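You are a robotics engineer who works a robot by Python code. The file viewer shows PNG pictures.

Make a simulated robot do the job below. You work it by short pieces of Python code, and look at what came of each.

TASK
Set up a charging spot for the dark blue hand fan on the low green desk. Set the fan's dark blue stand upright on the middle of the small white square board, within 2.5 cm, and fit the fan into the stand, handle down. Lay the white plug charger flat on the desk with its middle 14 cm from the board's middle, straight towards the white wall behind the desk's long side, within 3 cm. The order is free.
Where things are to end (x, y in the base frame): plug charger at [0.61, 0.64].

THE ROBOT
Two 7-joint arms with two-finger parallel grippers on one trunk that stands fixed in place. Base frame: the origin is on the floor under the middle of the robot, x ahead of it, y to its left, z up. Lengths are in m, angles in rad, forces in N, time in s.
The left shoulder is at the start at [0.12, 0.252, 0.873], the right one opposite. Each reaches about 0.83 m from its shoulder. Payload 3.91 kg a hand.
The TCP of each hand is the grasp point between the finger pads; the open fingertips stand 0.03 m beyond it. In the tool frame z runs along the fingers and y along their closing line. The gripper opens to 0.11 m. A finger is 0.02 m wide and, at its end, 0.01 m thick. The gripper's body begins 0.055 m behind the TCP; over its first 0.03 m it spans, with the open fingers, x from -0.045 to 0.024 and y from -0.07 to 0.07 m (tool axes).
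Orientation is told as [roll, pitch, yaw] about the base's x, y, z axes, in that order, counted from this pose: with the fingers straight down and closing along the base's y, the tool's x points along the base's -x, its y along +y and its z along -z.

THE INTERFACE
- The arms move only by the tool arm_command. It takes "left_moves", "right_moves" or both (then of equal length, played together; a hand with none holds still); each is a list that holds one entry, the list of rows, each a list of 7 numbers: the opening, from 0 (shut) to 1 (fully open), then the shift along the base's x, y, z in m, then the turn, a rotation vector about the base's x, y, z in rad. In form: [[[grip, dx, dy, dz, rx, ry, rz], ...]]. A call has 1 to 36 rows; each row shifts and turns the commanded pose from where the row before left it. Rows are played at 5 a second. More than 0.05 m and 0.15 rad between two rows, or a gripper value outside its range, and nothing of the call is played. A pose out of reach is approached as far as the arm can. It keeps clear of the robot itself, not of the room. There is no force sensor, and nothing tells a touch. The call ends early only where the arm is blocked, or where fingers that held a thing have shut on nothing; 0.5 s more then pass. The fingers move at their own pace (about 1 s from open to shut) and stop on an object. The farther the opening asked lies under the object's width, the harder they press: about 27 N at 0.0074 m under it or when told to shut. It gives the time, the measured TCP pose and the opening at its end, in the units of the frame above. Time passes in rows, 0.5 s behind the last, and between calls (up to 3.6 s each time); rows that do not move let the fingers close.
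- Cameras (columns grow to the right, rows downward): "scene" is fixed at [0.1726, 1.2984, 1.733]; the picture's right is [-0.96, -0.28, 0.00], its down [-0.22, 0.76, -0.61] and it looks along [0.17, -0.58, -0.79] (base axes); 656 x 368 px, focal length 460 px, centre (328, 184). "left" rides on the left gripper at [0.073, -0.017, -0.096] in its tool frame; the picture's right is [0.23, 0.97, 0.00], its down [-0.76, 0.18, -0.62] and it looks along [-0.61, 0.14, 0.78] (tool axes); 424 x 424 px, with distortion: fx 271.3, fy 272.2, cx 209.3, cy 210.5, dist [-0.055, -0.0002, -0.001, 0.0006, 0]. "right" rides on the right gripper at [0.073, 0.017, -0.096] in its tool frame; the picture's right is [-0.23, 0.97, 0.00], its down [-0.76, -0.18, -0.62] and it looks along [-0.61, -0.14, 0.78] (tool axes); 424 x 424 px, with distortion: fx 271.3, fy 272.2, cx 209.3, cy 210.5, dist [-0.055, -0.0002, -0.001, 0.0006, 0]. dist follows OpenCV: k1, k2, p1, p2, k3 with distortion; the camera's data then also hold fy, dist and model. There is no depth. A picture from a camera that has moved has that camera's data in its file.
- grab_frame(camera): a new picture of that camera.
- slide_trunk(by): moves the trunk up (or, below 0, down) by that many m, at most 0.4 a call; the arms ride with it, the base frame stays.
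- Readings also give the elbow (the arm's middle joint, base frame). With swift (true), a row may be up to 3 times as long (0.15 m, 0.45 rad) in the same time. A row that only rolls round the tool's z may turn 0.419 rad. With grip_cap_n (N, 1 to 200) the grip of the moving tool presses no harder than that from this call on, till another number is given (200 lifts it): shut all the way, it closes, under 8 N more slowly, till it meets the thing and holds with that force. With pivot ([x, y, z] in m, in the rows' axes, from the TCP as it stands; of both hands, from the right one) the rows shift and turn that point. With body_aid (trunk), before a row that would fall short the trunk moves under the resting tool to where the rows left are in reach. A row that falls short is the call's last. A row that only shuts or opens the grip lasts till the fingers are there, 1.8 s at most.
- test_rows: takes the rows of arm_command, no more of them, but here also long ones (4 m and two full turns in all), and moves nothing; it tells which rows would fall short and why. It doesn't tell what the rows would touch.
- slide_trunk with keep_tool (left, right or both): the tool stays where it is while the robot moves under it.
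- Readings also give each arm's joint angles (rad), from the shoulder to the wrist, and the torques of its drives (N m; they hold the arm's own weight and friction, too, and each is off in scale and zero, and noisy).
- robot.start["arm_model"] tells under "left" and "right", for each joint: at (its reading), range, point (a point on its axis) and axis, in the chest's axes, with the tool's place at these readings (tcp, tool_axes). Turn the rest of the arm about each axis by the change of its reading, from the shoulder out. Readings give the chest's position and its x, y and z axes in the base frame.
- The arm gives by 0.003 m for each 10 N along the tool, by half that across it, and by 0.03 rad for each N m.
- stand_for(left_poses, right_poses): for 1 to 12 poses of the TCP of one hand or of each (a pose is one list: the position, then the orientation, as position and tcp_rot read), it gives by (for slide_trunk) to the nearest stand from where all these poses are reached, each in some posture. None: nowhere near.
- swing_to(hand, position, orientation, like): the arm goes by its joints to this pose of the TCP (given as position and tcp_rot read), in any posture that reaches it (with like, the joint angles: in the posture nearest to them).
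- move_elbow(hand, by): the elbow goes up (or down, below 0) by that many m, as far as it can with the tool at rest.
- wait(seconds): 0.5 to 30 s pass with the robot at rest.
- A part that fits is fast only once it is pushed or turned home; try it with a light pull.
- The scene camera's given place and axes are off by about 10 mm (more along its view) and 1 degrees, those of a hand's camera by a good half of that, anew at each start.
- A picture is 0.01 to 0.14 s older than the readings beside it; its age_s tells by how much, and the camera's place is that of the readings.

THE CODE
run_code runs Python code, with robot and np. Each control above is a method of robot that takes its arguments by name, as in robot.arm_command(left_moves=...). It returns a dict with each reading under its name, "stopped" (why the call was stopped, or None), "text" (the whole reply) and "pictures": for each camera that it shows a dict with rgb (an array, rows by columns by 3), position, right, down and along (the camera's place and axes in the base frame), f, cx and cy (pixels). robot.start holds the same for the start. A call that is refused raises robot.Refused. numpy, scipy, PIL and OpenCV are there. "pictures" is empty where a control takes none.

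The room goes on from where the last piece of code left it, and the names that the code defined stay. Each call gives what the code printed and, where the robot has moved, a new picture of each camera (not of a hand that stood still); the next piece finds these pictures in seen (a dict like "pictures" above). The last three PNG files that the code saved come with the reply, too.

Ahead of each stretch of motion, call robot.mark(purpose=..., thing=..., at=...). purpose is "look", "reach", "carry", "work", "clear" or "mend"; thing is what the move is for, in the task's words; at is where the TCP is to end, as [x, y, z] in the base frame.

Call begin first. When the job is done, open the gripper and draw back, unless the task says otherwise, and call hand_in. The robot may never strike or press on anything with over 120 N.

Request:
begin()

```text
The code runs in /workdir/runs/start0.
time: 0.0
left_position: [0.3682, 0.3911, 0.7861]
left_tcp_rot: [0.002, -0.001, 0.0]
left_gripper_width: 0.1102
left_joint angles: [1.016, 2.098, -0.157, 2.353, 2.039, -1.321, 0.609]
left_joint torques: [5.47, 11.27, 4.15, -3.96, 0.04, -0.02, -0.32]
left_elbow: [0.1054, 0.539, 1.0385]
right_position: [0.3849, -0.3194, 0.8352]
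right_tcp_rot: [0.001, 0.0, 0.0]
right_gripper_width: 0.11
right_joint angles: [0.672, 2.122, 0.412, 2.311, -0.956, 1.421, -2.313]
right_joint torques: [7.01, 9.9, 6.87, -4.66, 0.08, 0.05, 0.03]
right_elbow: [0.1599, -0.5289, 1.0573]
trunk travel left (down, up): [-0.139, 0.376]
chest position: [0.1044, -0.0003, 0.8869]
chest axes: [[0.7355, -0.0002, -0.6775], [0.0002, 1.0, 0.0], [0.6775, -0.0001, 0.7355]]
at 0 s; pictures: scene, right, left
```

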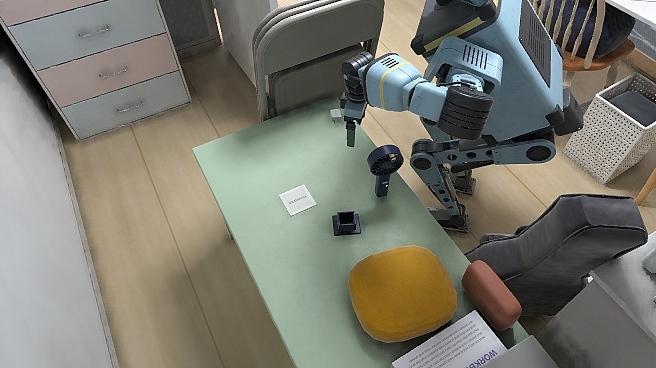

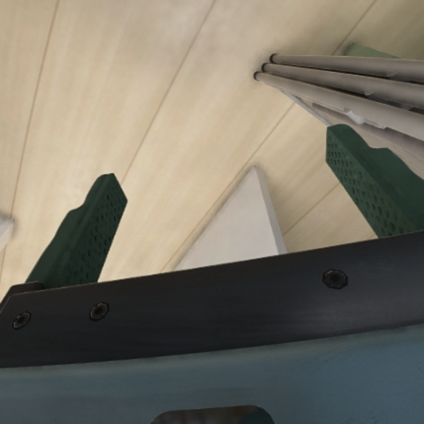

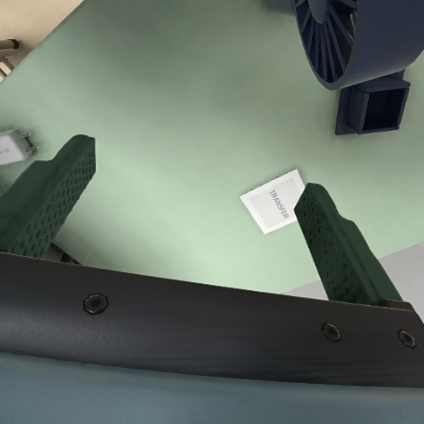

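```python
from PIL import Image
import cv2, json
S=robot.start
print(S.keys())
for k,p in S['pictures'].items():
    print(k,{a:b for a,b in p.items() if a!='rgb'})
print(S['arm_model'])
def crop(p,box,s,name):
    im=Image.fromarray(p['rgb'] if isinstance(p,dict) else p).crop(box); im=im.resize((int(im.width*s),int(im.height*s)),Image.BICUBIC); im.save(name)
crop(S['pictures']['scene'],(250,90,450,260),6,'a.png')
crop(S['pictures']['left'],(0,0,424,424),2.5,'b.png')
```

```text
dict_keys(['stopped', 'text', 'time', 'left_position', 'left_tcp_rot', 'left_gripper_width', 'left_joint angles', 'left_joint torques', 'left_elbow', 'right_position', 'right_tcp_rot', 'right_gripper_width', 'right_joint angles', 'right_joint torques', 'right_elbow', 'trunk travel left (down, up)', 'chest position', 'chest axes', 'pictures', 'arm_model'])
scene {'position': array([0.1726, 1.2984, 1.733 ]), 'right': array([-0.9597, -0.281 ,  0.    ]), 'down': array([-0.223 ,  0.7615, -0.6086]), 'along': array([ 0.171 , -0.5841, -0.7935]), 'f': 460.4, 'cx': 328.0, 'cy': 184.0, 'age_s': 0.128}
right {'position': array([ 0.3113, -0.3026,  0.9314]), 'right': array([ 2.271e-01,  9.739e-01, -1.000e-04]), 'down': array([ 0.7615, -0.1775,  0.6235]), 'along': array([ 0.6071, -0.1416, -0.7819]), 'f': 271.3, 'cx': 209.3, 'cy': 210.5, 'fy': 272.2, 'dist': array([-0.055 , -0.0002, -0.001 ,  0.0006,  0.    ]), 'model': 'radial', 'age_s': 0.129}
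left {'position': array([0.2954, 0.3746, 0.8814]), 'right': array([-2.271e-01,  9.739e-01,  1.000e-04]), 'down': array([0.7611, 0.1773, 0.6239]), 'along': array([ 0.6077,  0.1417, -0.7815]), 'f': 271.3, 'cx': 209.3, 'cy': 210.5, 'fy': 272.2, 'dist': array([-0.055 , -0.0002, -0.001 ,  0.0006,  0.    ]), 'model': 'radial', 'age_s': 0.127}
{'left': {'at': [1.01561, 2.09754, -0.15656, 2.35288, 2.0382, -1.32174, 0.60912], 'range': [[-1.15192, 2.96706], [-0.40143, 2.56563], [-2.56563, 2.56563], [0.03491, 2.51327], [-2.86234, 2.86234], [-2.00713, 2.00713], [-3.00197, 3.00197]], 'point': [[0.02, 0.182, 0.0], [0.02, 0.252, 0.0], [-0.0227, 0.3383, 0.0265], [-0.1031, 0.542, 0.1113], [-0.0249, 0.5077, 0.1684], [0.1322, 0.392, 0.2432], [0.1695, 0.3921, 0.2028]], 'axis': [[0.0, -1.0, 0.0], [0.5271, 0.0, 0.8498], [0.4273, -0.8644, -0.265], [0.6434, 0.4966, -0.5826], [-0.7518, 0.5536, -0.3582], [-0.419, -0.8205, -0.3888], [-0.6788, -0.0013, 0.7343]], 'slides': [False, False, False, False, False, False, False], 'tcp': [0.2611, 0.3923, 0.1037], 'tool_axes': [[-0.7343, -0.0007, -0.6788], [-0.0014, 1.0, 0.0005], [0.6788, 0.0013, -0.7343]]}, 'right': {'at': [0.67143, 2.12145, 0.41172, 2.31116, -0.95661, 1.42, -2.31169], 'range': [[-1.15192, 2.96706], [-0.40143, 2.56563], [-2.56563, 2.56563], [0.03491, 2.51327], [-2.86234, 2.86234], [-2.00713, 2.00713], [-3.00197, 3.00197]], 'point': [[0.02, -0.182, 0.0], [0.02, -0.252, 0.0], [-0.0125, -0.3371, 0.0409], [-0.0732, -0.5293, 0.1615], [-0.0119, -0.4722, 0.2211], [0.1119, -0.3198, 0.2924], [0.1492, -0.3198, 0.252]], 'axis': [[0.0, -1.0, 0.0], [-0.783, 0.0, -0.6221], [-0.3255, -0.8521, 0.4097], [-0.7992, 0.4796, 0.3624], [0.5926, 0.7295, 0.3416], [-0.5427, 0.675, -0.4998], [0.6774, 0.0, -0.7356]], 'slides': [False, False, False, False, False, False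, False], 'tcp': [0.2406, -0.3198, 0.1527], 'tool_axes': [[-0.7356, 0.0, -0.6774], [0.0, 1.0, 0.0], [0.6774, 0.0, -0.7356]]}}
at 0 s; pictures: a.png, b.png
```

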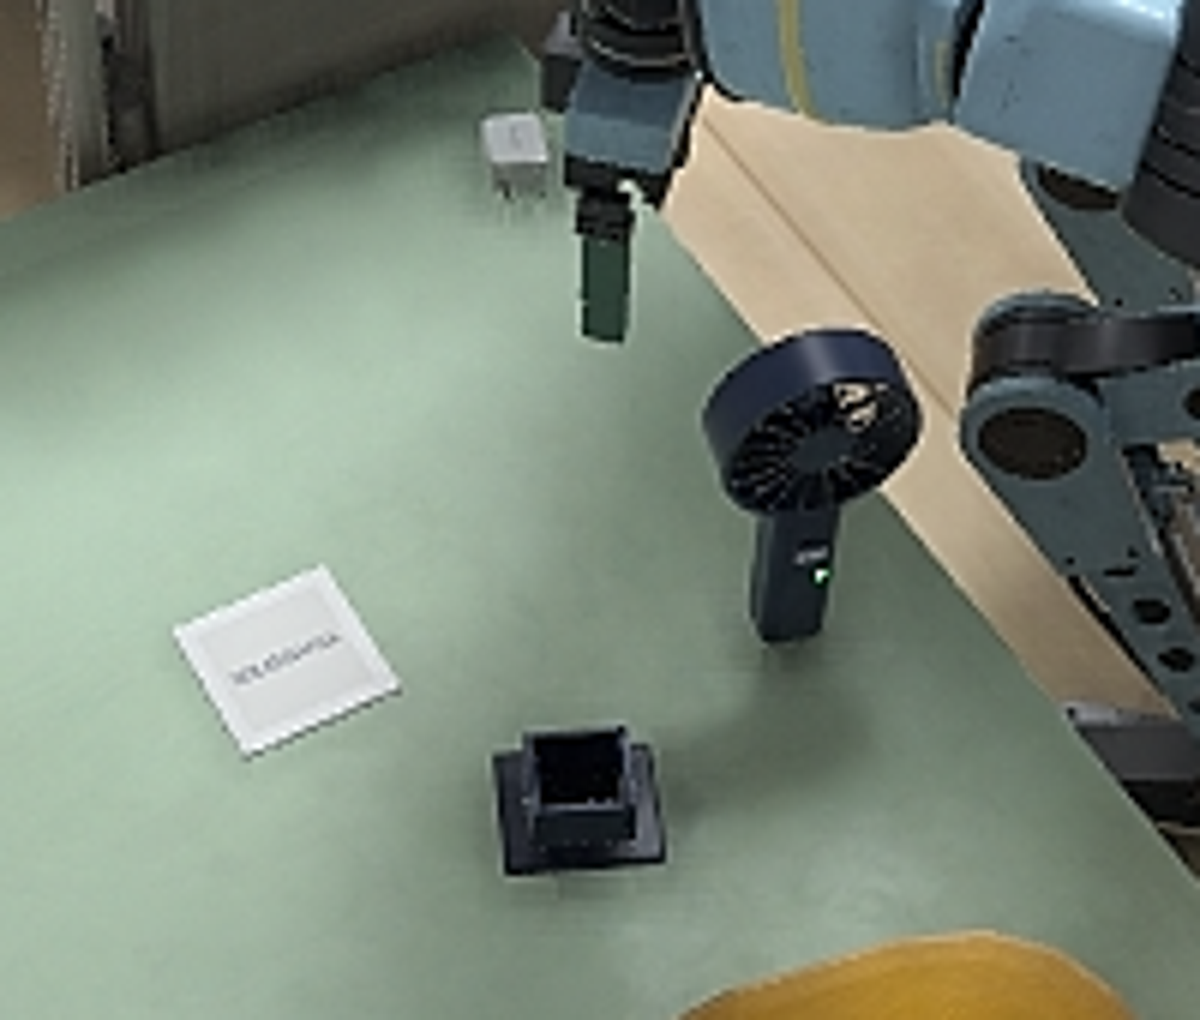

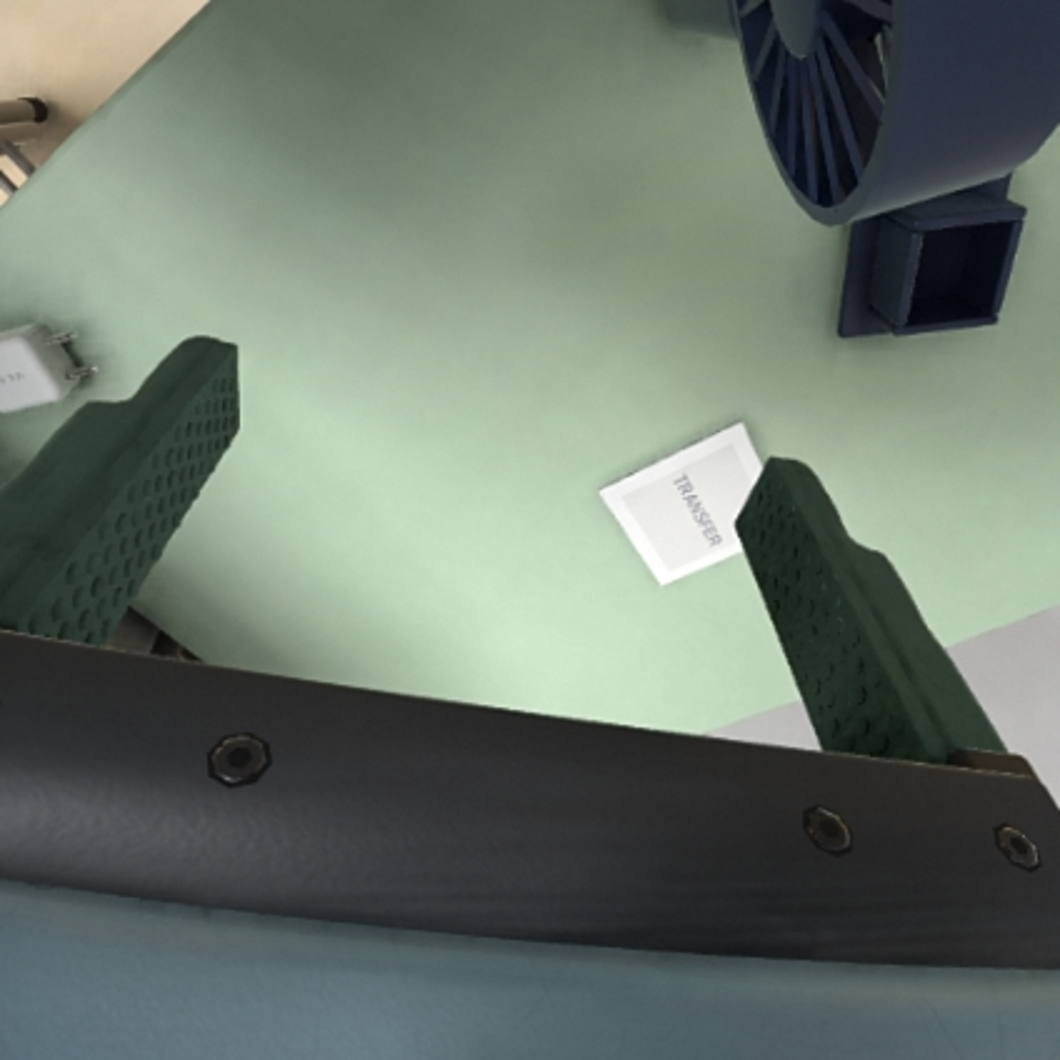

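```python
from scipy.spatial.transform import Rotation as Rot
from scipy.optimize import least_squares
def ray(p,u,v):
    if 'dist' in p:
        K=np.array([[p['f'],0,p['cx']],[0,p['fy'],p['cy']],[0,0,1]])
        x,y=cv2.undistortPoints(np.array([[[u,v]]],float),K,np.array(p['dist']))[0,0]
    else: x,y=(u-p['cx'])/p['f'],(v-p['cy'])/p['f']
    d=np.array(p['right'])*x+np.array(p['down'])*y+np.array(p['along'])
    return np.array(p['position']),d/np.linalg.norm(d)
def proj(p,P):
    P=np.atleast_2d(P)-p['position']
    z=P@p['along'];x=P@p['right']/z;y=P@p['down']/z
    if 'dist' in p:
        k1,k2,p1,p2,k3=p['dist'];r2=x*x+y*y;g=1+k1*r2+k2*r2*r2
        x,y=x*g+2*p1*x*y+p2*(r2+2*x*x),y*g+p1*(r2+2*y*y)+2*p2*x*y
    return np.stack([x*p['f']+p['cx'],y*p.get('fy',p['f'])+p['cy']],1)
def onz(p,u,v,z):
    o,d=ray(p,u,v);return o+d*(z-o[2])/d[2]
def tri(obs):
    A=np.zeros((3,3));b=np.zeros(3);R=[]
    for p,u,v in obs:
        o,d=ray(p,u,v);M=np.eye(3)-np.outer(d,d);A+=M;b+=M@o;R.append((o,M))
    X=np.linalg.solve(A,b);return X,[round(float(np.linalg.norm(M@(X-o))),4) for o,M in R]
def avg(cam,n=6):
    ps=[robot.grab_frame(camera=cam)['pictures'][cam] for i in range(n)]
    p=dict(ps[-1]);p['rgb']=np.mean([q['rgb'].astype(float) for q in ps],0).round().astype(np.uint8);return p
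np.set_printoptions(precision=4,suppress=True)
sc0=avg('scene');l0=avg('left')
def A(x,y):return (sc0,250+x/6-.5,90+y/6-.5)
def B(x,y):return (l0,x/2.5-.5,y/2.5-.5)
print('board',tri([A(322,565),B(600,492)]),tri([A(174,631),B(663,585)]),tri([A(402,688),B(742,422)]))
print('stand base',tri([A(493,755),B(840,335)]))
print('stand top',tri([A(525,733),B(897,330)]),tri([A(627,728),B(915,224)]),tri([A(636,808),B(1026,208)]),tri([A(533,813),B(997,320)]))
print('charger',tri([A(515,138),B(5,378)]))
crop(sc0,(320,130,420,250),9,'a.png')
im=(255*(l0['rgb']/255.)**.55).astype(np.uint8)
crop(im,(250,0,424,150),6,'b.png')
crop(sc0,(0,0,656,368),2,'c.png')
```

```text
board (array([0.4992, 0.4657, 0.5742]), [0.0009, 0.0009]) (array([0.5605, 0.5263, 0.5712]), [0.001, 0.001]) (array([0.4386, 0.5262, 0.5705]), [0.0036, 0.0036])
stand base (array([0.3828, 0.553 , 0.5701]), [0.0038, 0.0038])
stand top (array([0.3652, 0.5574, 0.6031]), [0.0036, 0.0036]) (array([0.3209, 0.5404, 0.6028]), [0.0067, 0.0067]) (array([0.3047, 0.583 , 0.6   ]), [0.006, 0.006]) (array([0.3499, 0.5999, 0.6009]), [0.0042, 0.0042])
charger (array([0.4728, 0.1795, 0.621 ]), [0.0044, 0.0044])
at 0 s; pictures: a.png, b.png, c.png
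```

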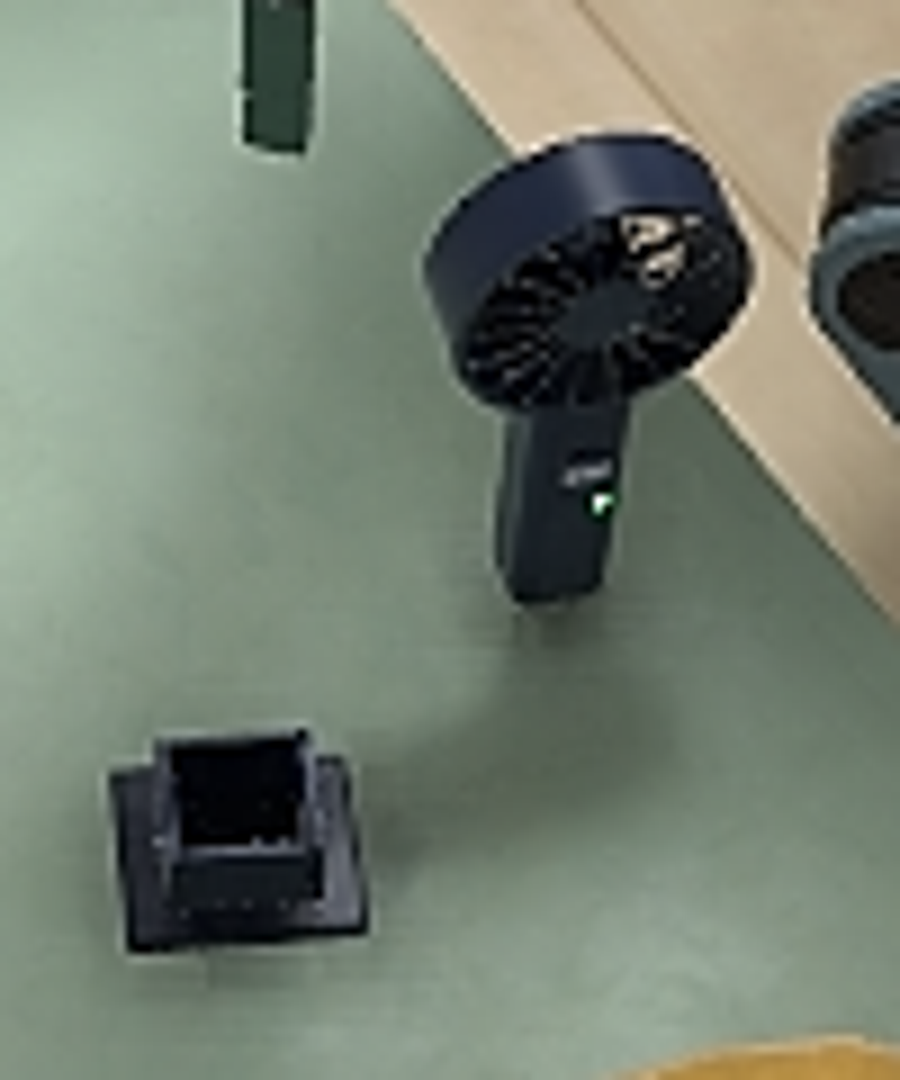

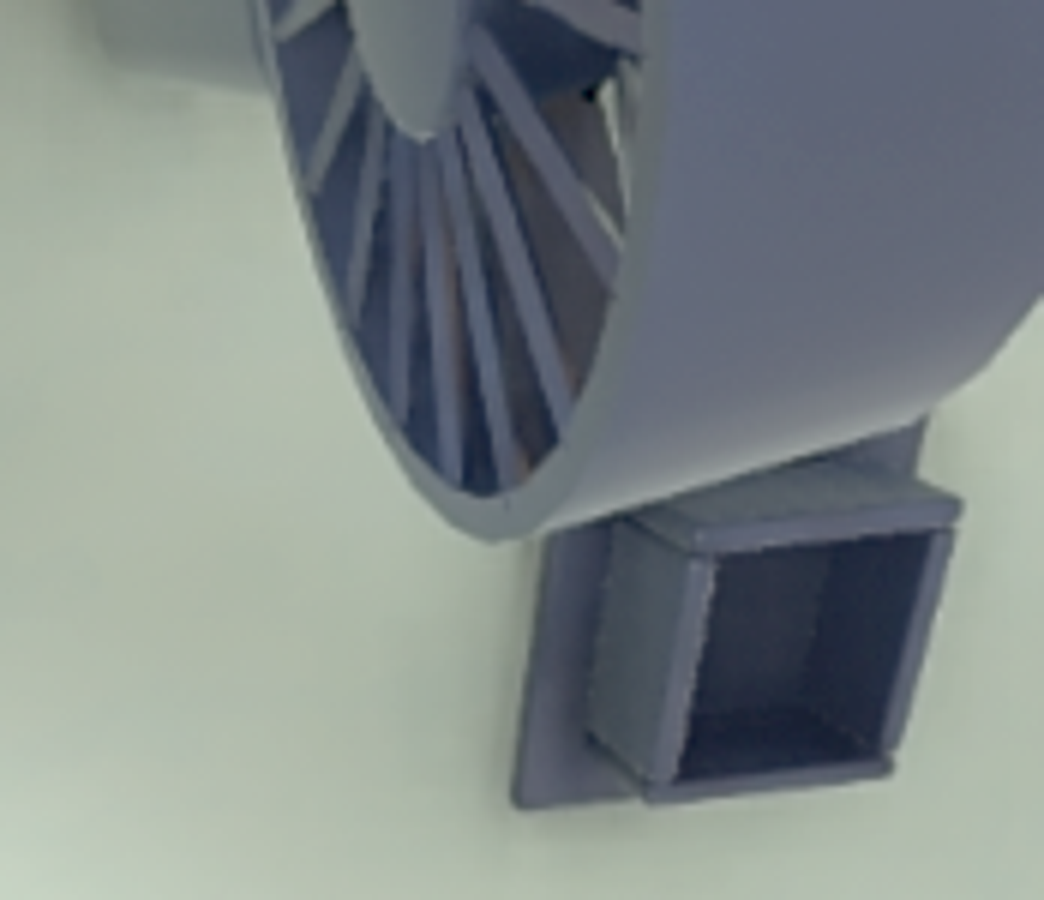

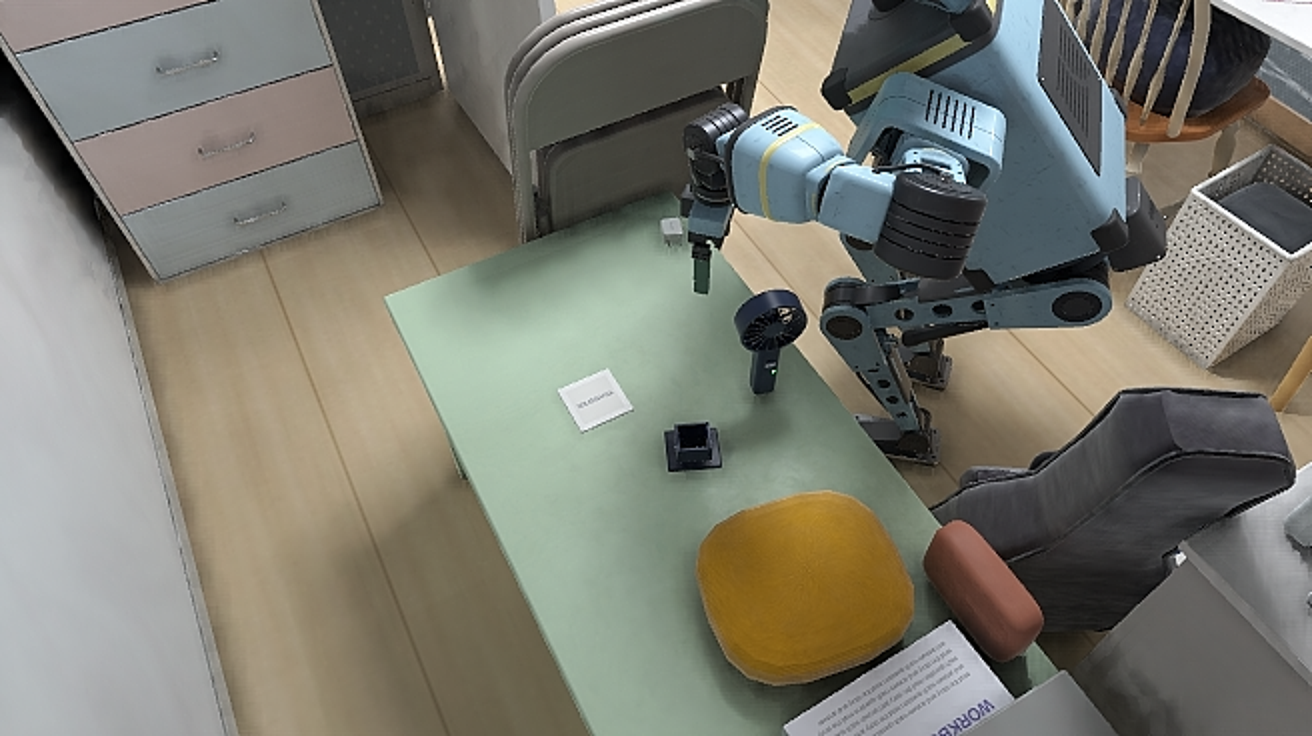

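```python
tip=np.array([[0.3682+s,0.3911+0.055+0.01,0.7561] for s in(-.01,.01)])
print(proj(sc0,tip),A(624,342)[1:],A(584,338)[1:])
for sy in(-1,1):
    print((proj(l0,np.array([[0.3682+s,0.3911+sy*0.055,0.7561] for s in(-.01,0,.01)]))+.5)*2.5)
for z in(0.54,0.55,0.56,0.57):
    print(z,'board sc',onz(*A(287,660),z),'l',onz(*B(702.5,503.5),z))
    print('  charger sc',onz(*A(515,138),z+.03),'l',onz(*B(5,378),z+.03))
    print('  fan base',onz(*A(764,642),z),onz(*A(820,634),z),onz(*A(750,610),z),'l',onz(l0,250+110/6,65/6,z))
    print('  desk',onz(sc0,192.5,148,z),onz(sc0,295,367,z),onz(sc0,335,96,z),onz(sc0,465,256,z))
crop(sc0,(315,90,375,155),14,'a.png')
crop(l0,(0,110,70,180),12,'b.png')
```

```text
[[348.759  152.7162]
 [341.9189 151.2216]] (353.5, 146.5) (346.8333333333333, 145.83333333333334)
[[259.3008 336.0532]
 [259.4778 381.7086]
 [259.7658 423.6657]]
[[779.3035 445.6719]
 [759.4758 482.618 ]
 [741.0308 516.8354]]
0.54 board sc [0.5059 0.5073 0.54  ] l [0.5168 0.5411 0.54  ]
  charger sc [0.4893 0.1223 0.57  ] l [0.5029 0.1471 0.57  ]
  fan base [0.2656 0.4247 0.54  ] [0.2381 0.4111 0.54  ] [0.2775 0.406  0.54  ] l [0.29   0.4361 0.54  ]
  desk [0.9257 0.4012 0.54  ] [0.3468 0.9974 0.54  ] [0.5232 0.0054 0.54  ] [-0.028   0.5619  0.54  ]
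0.55 board sc [0.5031 0.514  0.55  ] l [0.5103 0.5362 0.55  ]
  charger sc [0.4866 0.1324 0.58  ] l [0.4962 0.1544 0.58  ]
  fan base [0.2648 0.432  0.55  ] [0.2375 0.4186 0.55  ] [0.2766 0.4135 0.55  ] l [0.2901 0.4343 0.55  ]
  desk [0.9194 0.4088 0.55  ] [0.3453 0.9999 0.55  ] [0.5203 0.0163 0.55  ] [-0.0263  0.5681  0.55  ]
0.56 board sc [0.5003 0.5206 0.56  ] l [0.5038 0.5314 0.56  ]
  charger sc [0.4839 0.1426 0.59  ] l [0.4895 0.1617 0.59  ]
  fan base [0.2641 0.4393 0.56  ] [0.237 0.426 0.56 ] [0.2757 0.421  0.56  ] l [0.2903 0.4325 0.56  ]
  desk [0.9131 0.4163 0.56  ] [0.3438 1.0024 0.56  ] [0.5174 0.0271 0.56  ] [-0.0247  0.5742  0.56  ]
0.57 board sc [0.4975 0.5272 0.57  ] l [0.4973 0.5265 0.57  ]
  charger sc [0.4811 0.1527 0.6   ] l [0.4829 0.169  0.6   ]
  fan base [0.2633 0.4467 0.57  ] [0.2364 0.4334 0.57  ] [0.2749 0.4285 0.57  ] l [0.2905 0.4307 0.57  ]
  desk [0.9068 0.4238 0.57  ] [0.3424 1.0049 0.57  ] [0.5144 0.0379 0.57  ] [-0.023   0.5804  0.57  ]
at 0 s; pictures: a.png, b.png
```

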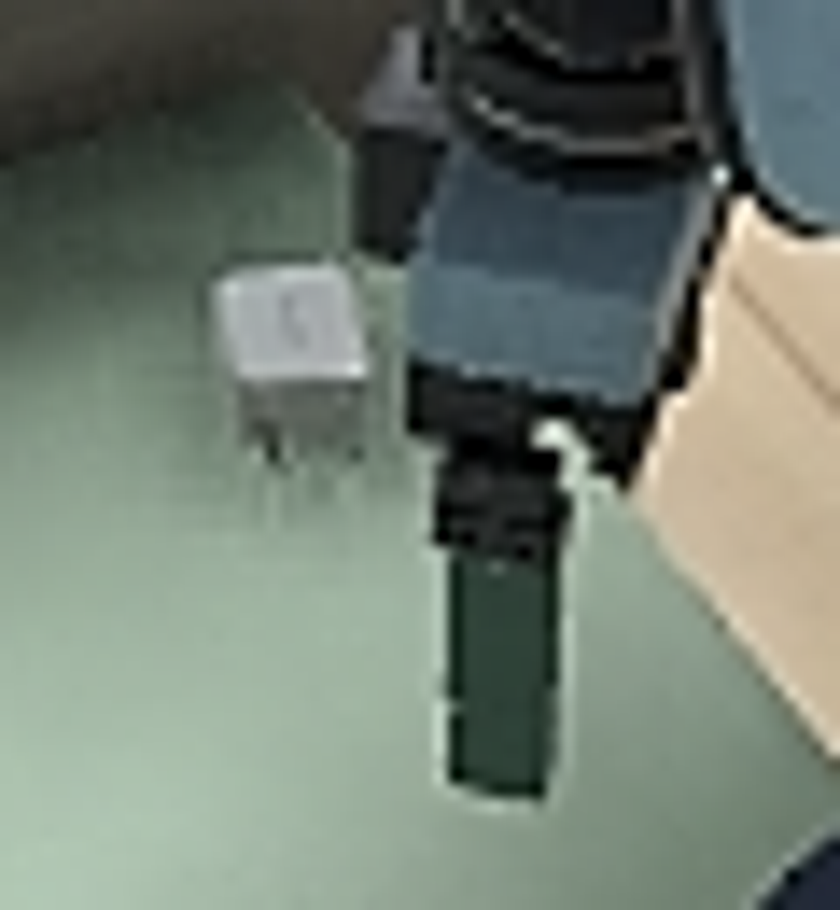

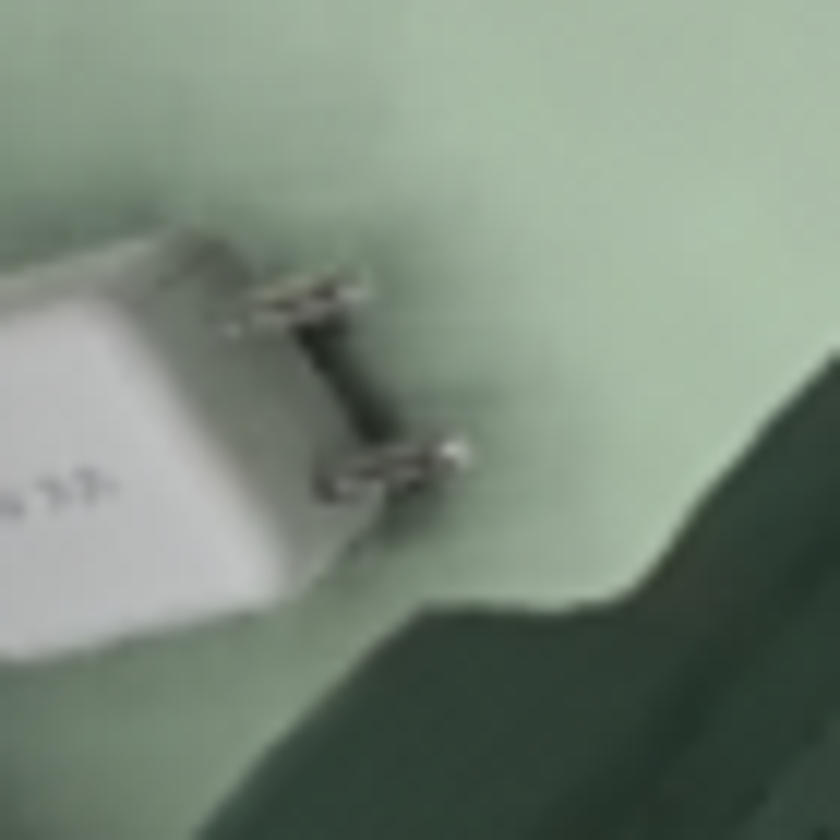

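```python
sc=dict(sc0);sc['cx']+=4.8;sc['cy']-=5.8
a=onz(l0,100/12-.5,110+295/12-.5,.58);b=onz(l0,285/12-.5,110+595/12-.5,.58);c=onz(l0,10/12-.5,110+660/12-.5,.58)
print(a,b,c,np.degrees(np.arctan2(*(b-a)[1::-1])),np.degrees(np.arctan2(*(b-c)[1::-1])))
print([onz(sc,315+x/14-.5,90+y/14-.5,.58) for x,y in[(215,275),(340,265),(368,372),(240,380)]])
r0=S['pictures']['right']
print('chair feet',onz(r0,258,76,0),onz(r0,275,58,0),onz(l0,15,44,0))
print('desk corners',onz(sc,192.5,148,.55),onz(sc,335,96,.55))
for yaw in(-1.22,-.6,0,.5):
  for P in([0.497,0.155,0.585],[0.61,0.64,0.585],[0.337,0.585,0.59],[0.51,0.537,0.59],[0.27,0.44,0.73],[0.51,0.537,0.80]):
    r=robot.stand_for(left_poses=[P+[0,0,yaw]]);print(yaw,P,r['text'][:150])
```

```text
[0.4711 0.1674 0.58  ] [0.5026 0.1804 0.58  ] [0.5175 0.1482 0.58  ] 22.38071530168937 114.86688908036352
[array([0.5184, 0.1547, 0.58  ]), array([0.4888, 0.1423, 0.58  ]), array([0.4716, 0.1772, 0.58  ]), array([0.5016, 0.189 , 0.58  ])]
chair feet [ 0.5384 -0.1966  0.    ] [ 0.498  -0.1388  0.    ] [ 0.5099 -0.1545  0.    ]
desk corners [0.9231 0.4375 0.55  ] [0.5288 0.0522 0.55  ]
-1.22 [0.497, 0.155, 0.585] by: 0.0
-1.22 [0.61, 0.64, 0.585] by: -0.1
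-1.22 [0.337, 0.585, 0.59] by: 0.0
-1.22 [0.51, 0.537, 0.59] by: 0.0
-1.22 [0.27, 0.44, 0.73] by: -0.1
-1.22 [0.51, 0.537, 0.8] by: 0.0
-0.6 [0.497, 0.155, 0.585] by: 0.0
-0.6 [0.61, 0.64, 0.585] by: -0.1
-0.6 [0.337, 0.585, 0.59] by: 0.0
-0.6 [0.51, 0.537, 0.59] by: 0.0
-0.6 [0.27, 0.44, 0.73] by: -0.1
-0.6 [0.51, 0.537, 0.8] by: 0.0
0 [0.497, 0.155, 0.585] by: 0.0
0 [0.61, 0.64, 0.585] by: -0.1
0 [0.337, 0.585, 0.59] by: 0.0
0 [0.51, 0.537, 0.59] by: 0.0
0 [0.27, 0.44, 0.73] by: -0.1
0 [0.51, 0.537, 0.8] by: 0.0
0.5 [0.497, 0.155, 0.585] by: 0.0
0.5 [0.61, 0.64, 0.585] by: -0.1
0.5 [0.337, 0.585, 0.59] by: 0.0
0.5 [0.51, 0.537, 0.59] by: 0.0
0.5 [0.27, 0.44, 0.73] by: -0.1
0.5 [0.51, 0.537, 0.8] by: 0.0
at 0 s; pictures: scene
```

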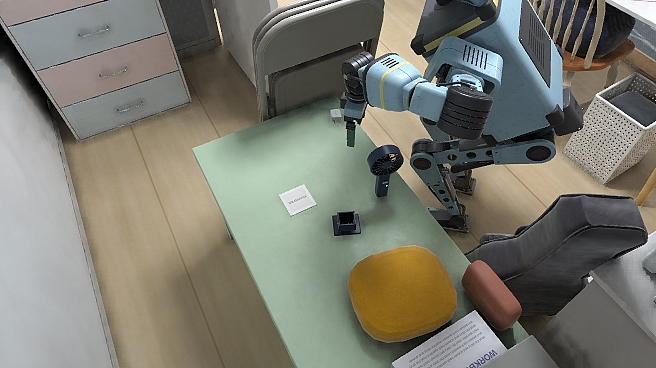

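```python
AM=S['arm_model']['left'];q_at=np.array(AM['at']);PT=np.array(AM['point']);AX=np.array(AM['axis']);RG=np.array(AM['range'])
st=S
def fk(q,s=None):
    s=s or st
    Rc=np.array(s['chest axes']).T;pc=np.array(s['chest position'])
    R=Rc.copy();t=pc.copy();pts=[]
    for i in range(7):
        pts.append(R@PT[i]+t)
        Ri=Rot.from_rotvec(AX[i]/np.linalg.norm(AX[i])*(q[i]-q_at[i])).as_matrix()
        t=t+R@(PT[i]-Ri@PT[i]);R=R@Ri
    return R@np.array(AM['tcp'])+t,R@np.array(AM['tool_axes']).T,np.array(pts)
R0=np.diag([-1.,1,-1])
def RT(rpy):return Rot.from_euler('xyz',rpy).as_matrix()@R0
print(fk(q_at))
def ik(P,rpy,q0,ez=None):
    Rt=RT(rpy)
    def f(q):
        p,R,pts=fk(q)
        r=list((p-P)*10)+list(Rot.from_matrix(R@Rt.T).as_rotvec()*3)+list((q-q0)*0.01)
        if ez is not None:r.append((pts[3,2]-ez)*.5)
        return r
    s=least_squares(f,np.clip(q0,RG[:,0]+.021,RG[:,1]-.021),bounds=(RG[:,0]+.02,RG[:,1]-.02))
    return s.x,np.linalg.norm(fk(s.x)[0]-P)
FAN=np.array([0.272,0.44,0.70])
def segd(a,b,c):
    t=np.clip((c-a)@(b-a)/((b-a)@(b-a)),0,1);return np.linalg.norm(a+t*(b-a)-c)
def clr(q,C=None):
    C=FAN if C is None else C
    p,R,pts=fk(q);return [round(segd(a,b,C)-.055,3) for a,b in[(pts[1],pts[3]),(pts[3],pts[5]),(pts[5],p)]]
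d=np.radians
q=q_at
for nm,P,rpy in[('pre',[.47,.22,.70],[0,d(-20),d(-67)]),('chg',[.496,.162,.58],[0,d(-20),d(-67)]),('mid',[.56,.40,.66],[0,d(-20),d(-20)]),('put',[.61,.64,.58],[0,d(-20),d(30)]),('stand',[.337,.585,.59],[0,0,d(20)]),('stand',[.337,.585,.59],[0,0,d(-70)]),('board',[.51,.54,.59],[0,0,d(20)]),('fan',[.272,.44,.73],[0,0,d(26)]),('fan',[.272,.44,.73],[0,d(-10),d(26)]),('fan',[.272,.44,.73],[0,d(15),d(26)]),('ins',[.51,.54,.74],[0,0,d(26)])]:
    for ez in(1.1,1.0,.9,None):
        q1,e=ik(np.array(P),rpy,q,ez);print(nm,ez,q1.round(2),round(e,4),fk(q1)[2][3].round(3),clr(q1))
    q=q1
o,dd=ray(sc,375,3);n=np.array([-.707,.707,0]);print('chair top',o+dd*((np.array([.5,-.14,0])-o)@n)/(dd@n))
o,dd=ray(sc,270,35);print('chair top',o+dd*((np.array([.5,-.14,0])-o)@n)/(dd@n))
for z in(.69,.70,.71,.72):print('hub',onz(sc,320+603/9-.5,130+320/9-.5,z))
```

```text
(array([0.3668, 0.3919, 0.7863]), array([[-1.    , -0.0005,  0.0018],
       [-0.0005,  1.    ,  0.0012],
       [-0.0018,  0.0013, -1.    ]]), array([[0.1191, 0.1817, 0.8734],
       [0.1192, 0.2517, 0.8734],
       [0.1057, 0.338 , 0.9218],
       [0.1041, 0.5417, 1.0386],
       [0.2003, 0.5074, 1.0276],
       [0.3665, 0.3916, 0.9762],
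       [0.3665, 0.3917, 0.9212]]))
pre 1.1 [ 0.19  2.53  0.27  2.27  2.24 -0.42 -0.44] 0.0 [0.289 0.436 1.094] [np.float64(0.236), np.float64(0.237), np.float64(0.225)]
pre 1.0 [-0.05  2.19  0.66  2.27  1.82 -0.79 -0.13] 0.0 [0.284 0.512 1.002] [np.float64(0.199), np.float64(0.206), np.float64(0.225)]
pre 0.9 [-0.56  2.01  1.28  2.27  1.65 -1.12 -0.06] 0.0 [0.283 0.541 0.909] [np.float64(0.147), np.float64(0.155), np.float64(0.225)]
pre None [ 0.08  2.32  0.48  2.27  1.94 -0.64 -0.2 ] 0.0 [0.285 0.487 1.043] [np.float64(0.218), np.float64(0.222), np.float64(0.225)]
chg 1.1 [-0.37  2.55  0.59  2.1   1.46 -0.44  0.24] 0.0004 [0.386 0.424 0.976] [np.float64(0.192), np.float64(0.202), np.float64(0.246)]
chg 1.0 [-0.37  2.55  0.6   2.1   1.46 -0.44  0.24] 0.0001 [0.386 0.424 0.976] [np.float64(0.192), np.float64(0.202), np.float64(0.246)]
chg 0.9 [-0.64  2.34  0.96  2.1   1.38 -0.75  0.16] 0.0 [0.367 0.474 0.903] [np.float64(0.142), np.float64(0.152), np.float64(0.246)]
chg None [-0.37  2.55  0.6   2.1   1.46 -0.44  0.24] 0.0 [0.386 0.424 0.975] [np.float64(0.192), np.float64(0.202), np.float64(0.246)]
mid 1.1 [ 0.12  2.55 -0.1   1.92  2.57 -0.27 -0.32] 0.0 [0.304 0.441 1.077] [np.float64(0.231), np.float64(0.209), np.float64(0.206)]
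mid 1.0 [ 0.07  2.14  0.27  1.92  1.77 -0.65  0.24] 0.0 [0.258 0.528 1.   ] [np.float64(0.2), np.float64(0.187), np.float64(0.206)]
mid 0.9 [-0.43  1.85  0.99  1.92  1.51 -1.02  0.28] 0.0 [0.233 0.564 0.903] [np.float64(0.154), np.float64(0.146), np.float64(0.206)]
mid None [ 0.    2.04  0.4   1.92  1.68 -0.75  0.27] 0.0 [0.249 0.543 0.974] [np.float64(0.189), np.float64(0.178), np.float64(0.206)]
put 1.1 [-0.37  2.39 -0.1   1.13  2.84 -0.45  0.01] 0.0004 [0.35  0.48  0.953] [np.float64(0.172), np.float64(0.196), np.float64(0.278)]
put 1.0 [-0.37  2.39 -0.1   1.13  2.84 -0.45  0.01] 0.0001 [0.35  0.48  0.952] [np.float64(0.172), np.float64(0.196), np.float64(0.278)]
put 0.9 [-0.52  2.06  0.61  1.13  1.86 -0.72  0.48] 0.0 [0.289 0.538 0.902] [np.float64(0.141), np.float64(0.163), np.float64(0.278)]
put None [-0.46  2.1   0.48  1.13  1.97 -0.67  0.45] 0.0 [0.297 0.532 0.912] [np.float64(0.147), np.float64(0.169), np.float64(0.278)]
stand 1.1 [-1.13  1.26  1.5   1.95  1.52 -1.2   0.43] 0.0002 [0.05  0.578 0.893] [np.float64(0.207), np.float64(0.12), np.float64(0.104)]
stand 1.0 [-1.13  1.26  1.5   1.95  1.52 -1.2   0.43] 0.0001 [0.05  0.578 0.893] [np.float64(0.207), np.float64(0.119), np.float64(0.104)]
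stand 0.9 [-1.13  1.26  1.5   1.95  1.52 -1.2   0.43] 0.0 [0.05  0.578 0.893] [np.float64(0.207), np.float64(0.119), np.float64(0.104)]
stand None [-0.61  1.22  1.13  1.95  1.41 -1.39  0.41] 0.0 [0.035 0.573 0.841] [np.float64(0.197), np.float64(0.115), np.float64(0.104)]
stand 1.1 [-1.13  1.26  1.5   1.95  1.52 -1.2  -1.14] 0.0002 [0.05  0.578 0.893] [np.float64(0.207), np.float64(0.119), np.float64(0.104)]
stand 1.0 [-1.13  1.26  1.5   1.95  1.52 -1.2  -1.14] 0.0001 [0.05  0.578 0.893] [np.float64(0.207), np.float64(0.119), np.float64(0.104)]
stand 0.9 [-1.13  1.26  1.5   1.95  1.52 -1.2  -1.14] 0.0 [0.05  0.578 0.893] [np.float64(0.207), np.float64(0.119), np.float64(0.104)]
stand None [-0.66  1.23  1.17  1.95  1.42 -1.36 -1.16] 0.0 [0.036 0.574 0.847] [np.float64(0.198), np.float64(0.115), np.float64(0.104)]
board 1.1 [-0.12  2.51 -0.28  1.57  2.84 -0.57 -0.06] 0.0002 [0.339 0.455 1.022] [np.float64(0.209), np.float64(0.197), np.float64(0.203)]
board 1.0 [-0.06  2.24 -0.02  1.57  2.25 -0.74  0.34] 0.0 [0.289 0.514 0.993] [np.float64(0.195), np.float64(0.185), np.float64(0.203)]
board 0.9 [-0.42  1.83  0.77  1.57  1.68 -1.17  0.55] 0.0 [0.225 0.568 0.896] [np.float64(0.152), np.float64(0.146), np.float64(0.203)]
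board None [-0.74  1.78  1.19  1.57  1.59 -1.27  0.56] 0.0 [0.217 0.571 0.87 ] [np.float64(0.139), np.float64(0.135), np.float64(0.203)]
fan 1.1 [-1.13  1.06  1.98  2.49  1.79 -1.54  0.89] 0.0108 [-0.009  0.556  0.926] [np.float64(0.231), np.float64(0.167), np.float64(-0.021)]
fan 1.0 [-1.13  1.06  1.98  2.49  1.79 -1.54  0.89] 0.0108 [-0.009  0.556  0.926] [np.float64(0.231), np.float64(0.167), np.float64(-0.021)]
fan 0.9 [-0.96  1.09  1.87  2.49  1.77 -1.63  0.91] 0.0108 [-0.007  0.56   0.899] [np.float64(0.225), np.float64(0.166), np.float64(-0.021)]
fan None [-0.77  1.11  1.74  2.49  1.75 -1.72  0.93] 0.0108 [-0.002  0.563  0.872] [np.float64(0.217), np.float64(0.164), np.float64(-0.021)]
fan 1.1 [-1.13  0.99  1.97  2.49  1.72 -1.42  0.83] 0.0318 [-0.029  0.545  0.933] [np.float64(0.236), np.float64(0.171), np.float64(-0.007)]
fan 1.0 [-1.13  0.99  1.97  2.49  1.72 -1.42  0.83] 0.0318 [-0.029  0.545  0.932] [np.float64(0.236), np.float64(0.171), np.float64(-0.007)]
fan 0.9 [-0.95  1.03  1.87  2.49  1.69 -1.53  0.84] 0.0318 [-0.026  0.551  0.901] [np.float64(0.23), np.float64(0.171), np.float64(-0.007)]
fan None [-1.13  0.99  1.97  2.49  1.72 -1.42  0.83] 0.0318 [-0.029  0.545  0.932] [np.float64(0.235), np.float64(0.171), np.float64(-0.007)]
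fan 1.1 [-1.13  1.18  1.95  2.39  1.93 -1.71  0.92] 0.0002 [0.027 0.57  0.914] [np.float64(0.219), np.float64(0.162), np.float64(-0.025)]
fan 1.0 [-1.13  1.18  1.95  2.39  1.93 -1.71  0.92] 0.0001 [0.027 0.57  0.914] [np.float64(0.219), np.float64(0.162), np.float64(-0.025)]
fan 0.9 [-1.03  1.2   1.88  2.39  1.92 -1.76  0.94] 0.0 [0.028 0.572 0.901] [np.float64(0.216), np.float64(0.16), np.float64(-0.025)]
fan None [-1.13  1.18  1.95  2.39  1.93 -1.71  0.92] 0.0 [0.027 0.57  0.914] [np.float64(0.219), np.float64(0.161), np.float64(-0.025)]
ins 1.1 [ 0.3   2.44 -0.24  1.6   2.54 -0.96  0.26] 0.0 [0.253 0.472 1.086] [np.float64(0.234), np.float64(0.275), np.float64(0.206)]
ins 1.0 [ 0.3   2.    0.23  1.6   1.96 -1.33  0.58] 0.0 [0.208 0.551 0.993] [np.float64(0.204), np.float64(0.239), np.float64(0.206)]
ins 0.9 [-0.58  1.75  1.45  1.6   1.62 -1.69  0.66] 0.0 [0.206 0.574 0.892] [np.float64(0.155), np.float64(0.181), np.float64(0.206)]
ins None [-1.    1.76  1.95  1.6   1.54 -1.78  0.66] 0.0 [0.209 0.573 0.868] [np.float64(0.14), np.float64(0.165), np.float64(0.206)]
chair top [ 0.4503 -0.1897  0.8036]
chair top [0.7408 0.1008 0.8084]
hub [0.2605 0.4402 0.69  ]
hub [0.2597 0.4484 0.7   ]
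hub [0.2588 0.4566 0.71  ]
hub [0.258  0.4649 0.72  ]
at 0 s; pictures: none, as the robot has not moved
```

```python
o1,d1=ray(r0,277,59);_,d2=ray(r0,423,71);n1=np.cross(d1,d2)
for u,v in[(373,52),(378,35),(381,18)]:
    o,dd=ray(sc,u,v);X=o+dd*((o1-o)@n1)/(dd@n1);print(X,(X-np.array([.5288,.0522,0]))@n)
crop(sc0,(230,0,440,160),5,'a.png');crop(r0,(200,0,424,260),4,'b.png')
```

```text
[ 0.4174 -0.0503  0.6989] 0.006321734996565622
[ 0.4054 -0.0535  0.7704] 0.012461647370388712
[ 0.3979 -0.0376  0.8483] 0.029119823394954968
at 0 s; pictures: a.png, b.png
```

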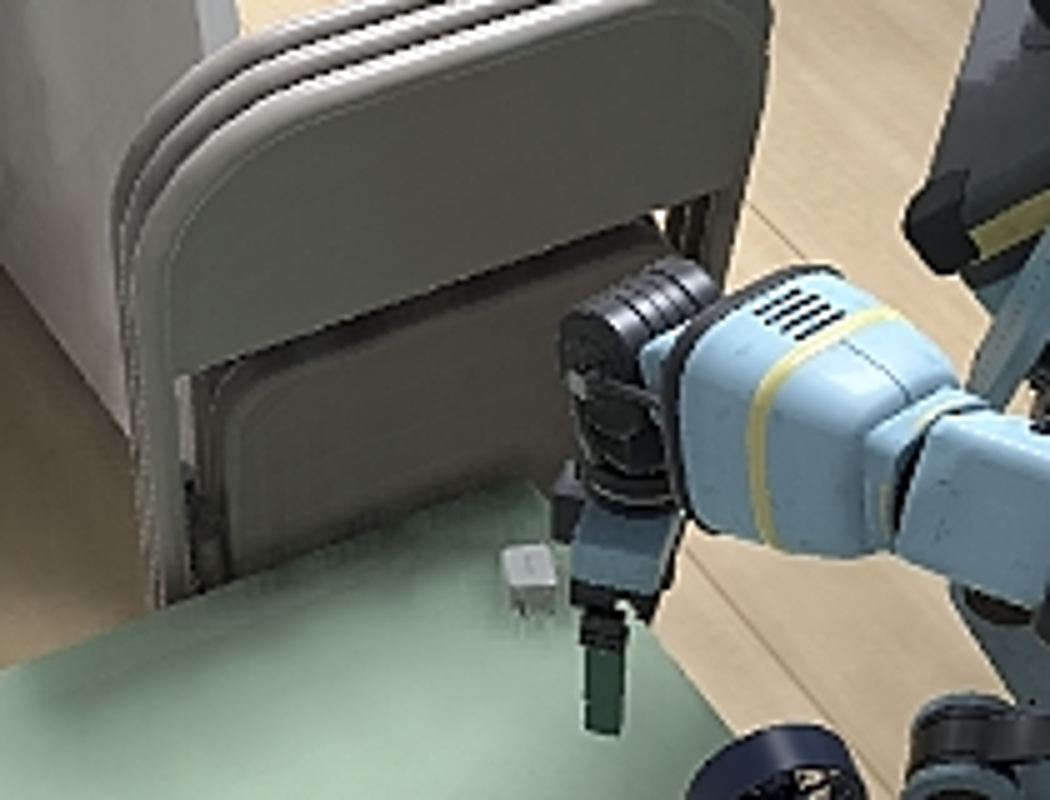

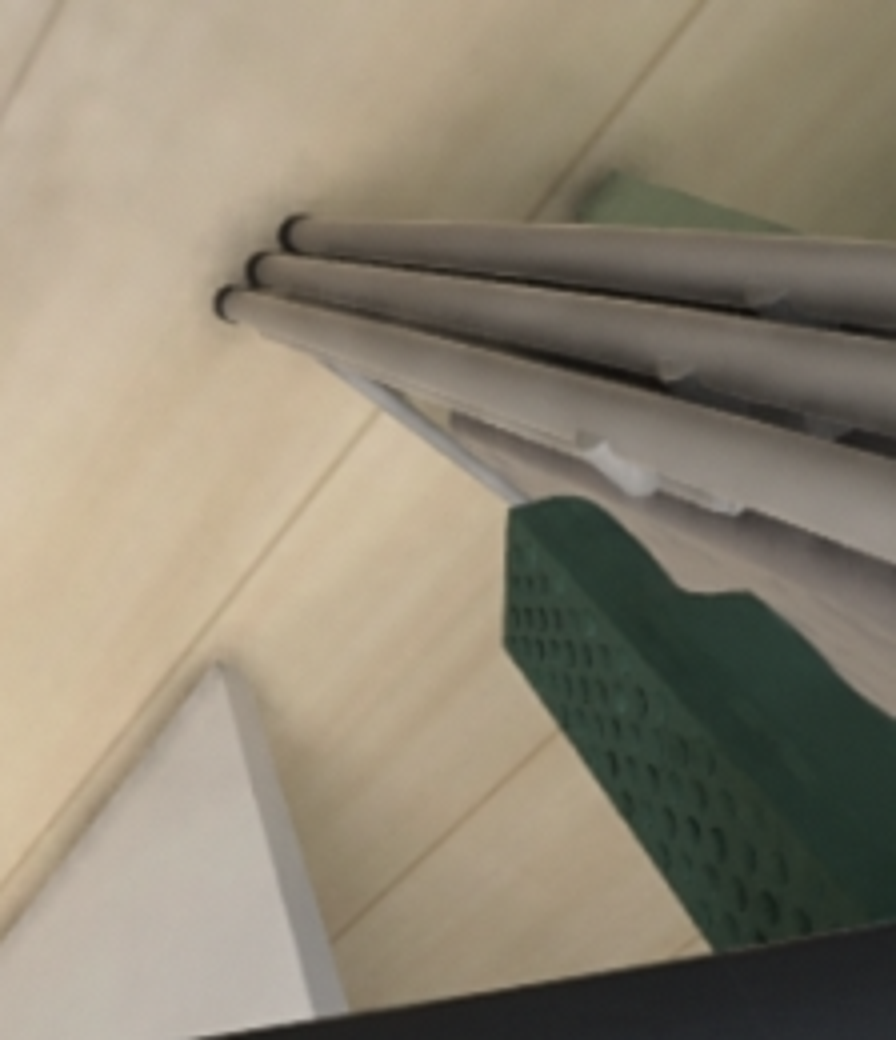

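```python
from scipy.interpolate import PchipInterpolator
cur={'p':np.array(S['left_position']),'rpy':np.array(S['left_tcp_rot'],float),'g':1.0}
def plan(wps,g=None,v=.035,w=.11,nmin=2):
    X=np.array([np.r_[cur['p'],cur['rpy']]]+[np.r_[p,r] for p,r in wps])
    seg=[max(np.linalg.norm(b[:3]-a[:3])/v,np.linalg.norm(b[3:]-a[3:])/w,1e-3) for a,b in zip(X,X[1:])]
    T=np.r_[0,np.cumsum(seg)];F=PchipInterpolator(T,X);N=max(nmin,int(np.ceil(T[-1]*1.25)))
    g=cur['g'] if g is None else g
    while True:
        u=np.linspace(0,1,N+1);s=.5*u+.5*(3*u*u-2*u**3);Y=F(s*T[-1]);rows=[]
        for i in range(N):
            dr=(Rot.from_euler('xyz',Y[i+1,3:])*Rot.from_euler('xyz',Y[i,3:]).inv()).as_rotvec()
            rows.append([float(cur['g']+(g-cur['g'])*min(1,(i+1)/max(1,.6*N)))]+[float(x) for x in np.r_[Y[i+1,:3]-Y[i,:3],dr]])
        a=np.array(rows)
        if np.linalg.norm(a[:,1:4],axis=1).max()<.049 and np.linalg.norm(a[:,4:],axis=1).max()<.148:break
        N+=1
    return rows,Y,g
def show(r):
    print({k:r[k] for k in('stopped','time','left_position','left_tcp_rot','left_gripper_width','left_joint angles','left_joint torques','left_elbow','chest position')})
def go(wps,g=None,test=False,**k):
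    global st
    rows,Y,g=plan(wps,g,**k)
    if test:
        print(len(rows),robot.test_rows(left_moves=[rows])['text']);return Y
    r=robot.arm_command(left_moves=[rows]);st=r;show(r)
    cur.update(p=Y[-1,:3].copy(),rpy=Y[-1,3:].copy(),g=g)
    if r['stopped']:print(r['text'])
    return r
def grip(g,**k):
    global st
    r=robot.arm_command(left_moves=[[[g,0,0,0,0,0,0]]],**k);cur['g']=g;st=r;show(r);return r
W=[([.484,.192,.675],d([0,-20,-67]))]
go(W,g=.7,test=True);
```

```text
14 every row is in reach
at 0 s; pictures: scene
```

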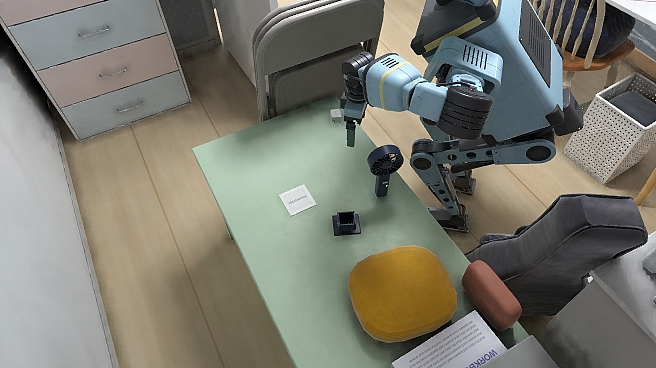

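```python
robot.mark(purpose='reach',thing='white plug charger',at=[.496,.162,.585])
r=go(W,g=.7)
l1=avg('left');s1=avg('scene');st1=r
crop(l1,(100,40,320,260),5,'a.png')
```

```text
{'stopped': None, 'time': 3.3, 'left_position': [0.4827, 0.1928, 0.6762], 'left_tcp_rot': [-0.002, -0.354, -1.173], 'left_gripper_width': 0.0759, 'left_joint angles': [-0.105, 2.349, 0.621, 2.222, 1.794, -0.637, -0.056], 'left_joint torques': [13.48, 4.69, 4.27, -2.55, -0.08, 0.41, -0.23], 'left_elbow': [0.3197, 0.479, 1.0192], 'chest position': [0.1043, -0.0004, 0.8869]}
at 3 s; pictures: scene, left, a.png
```

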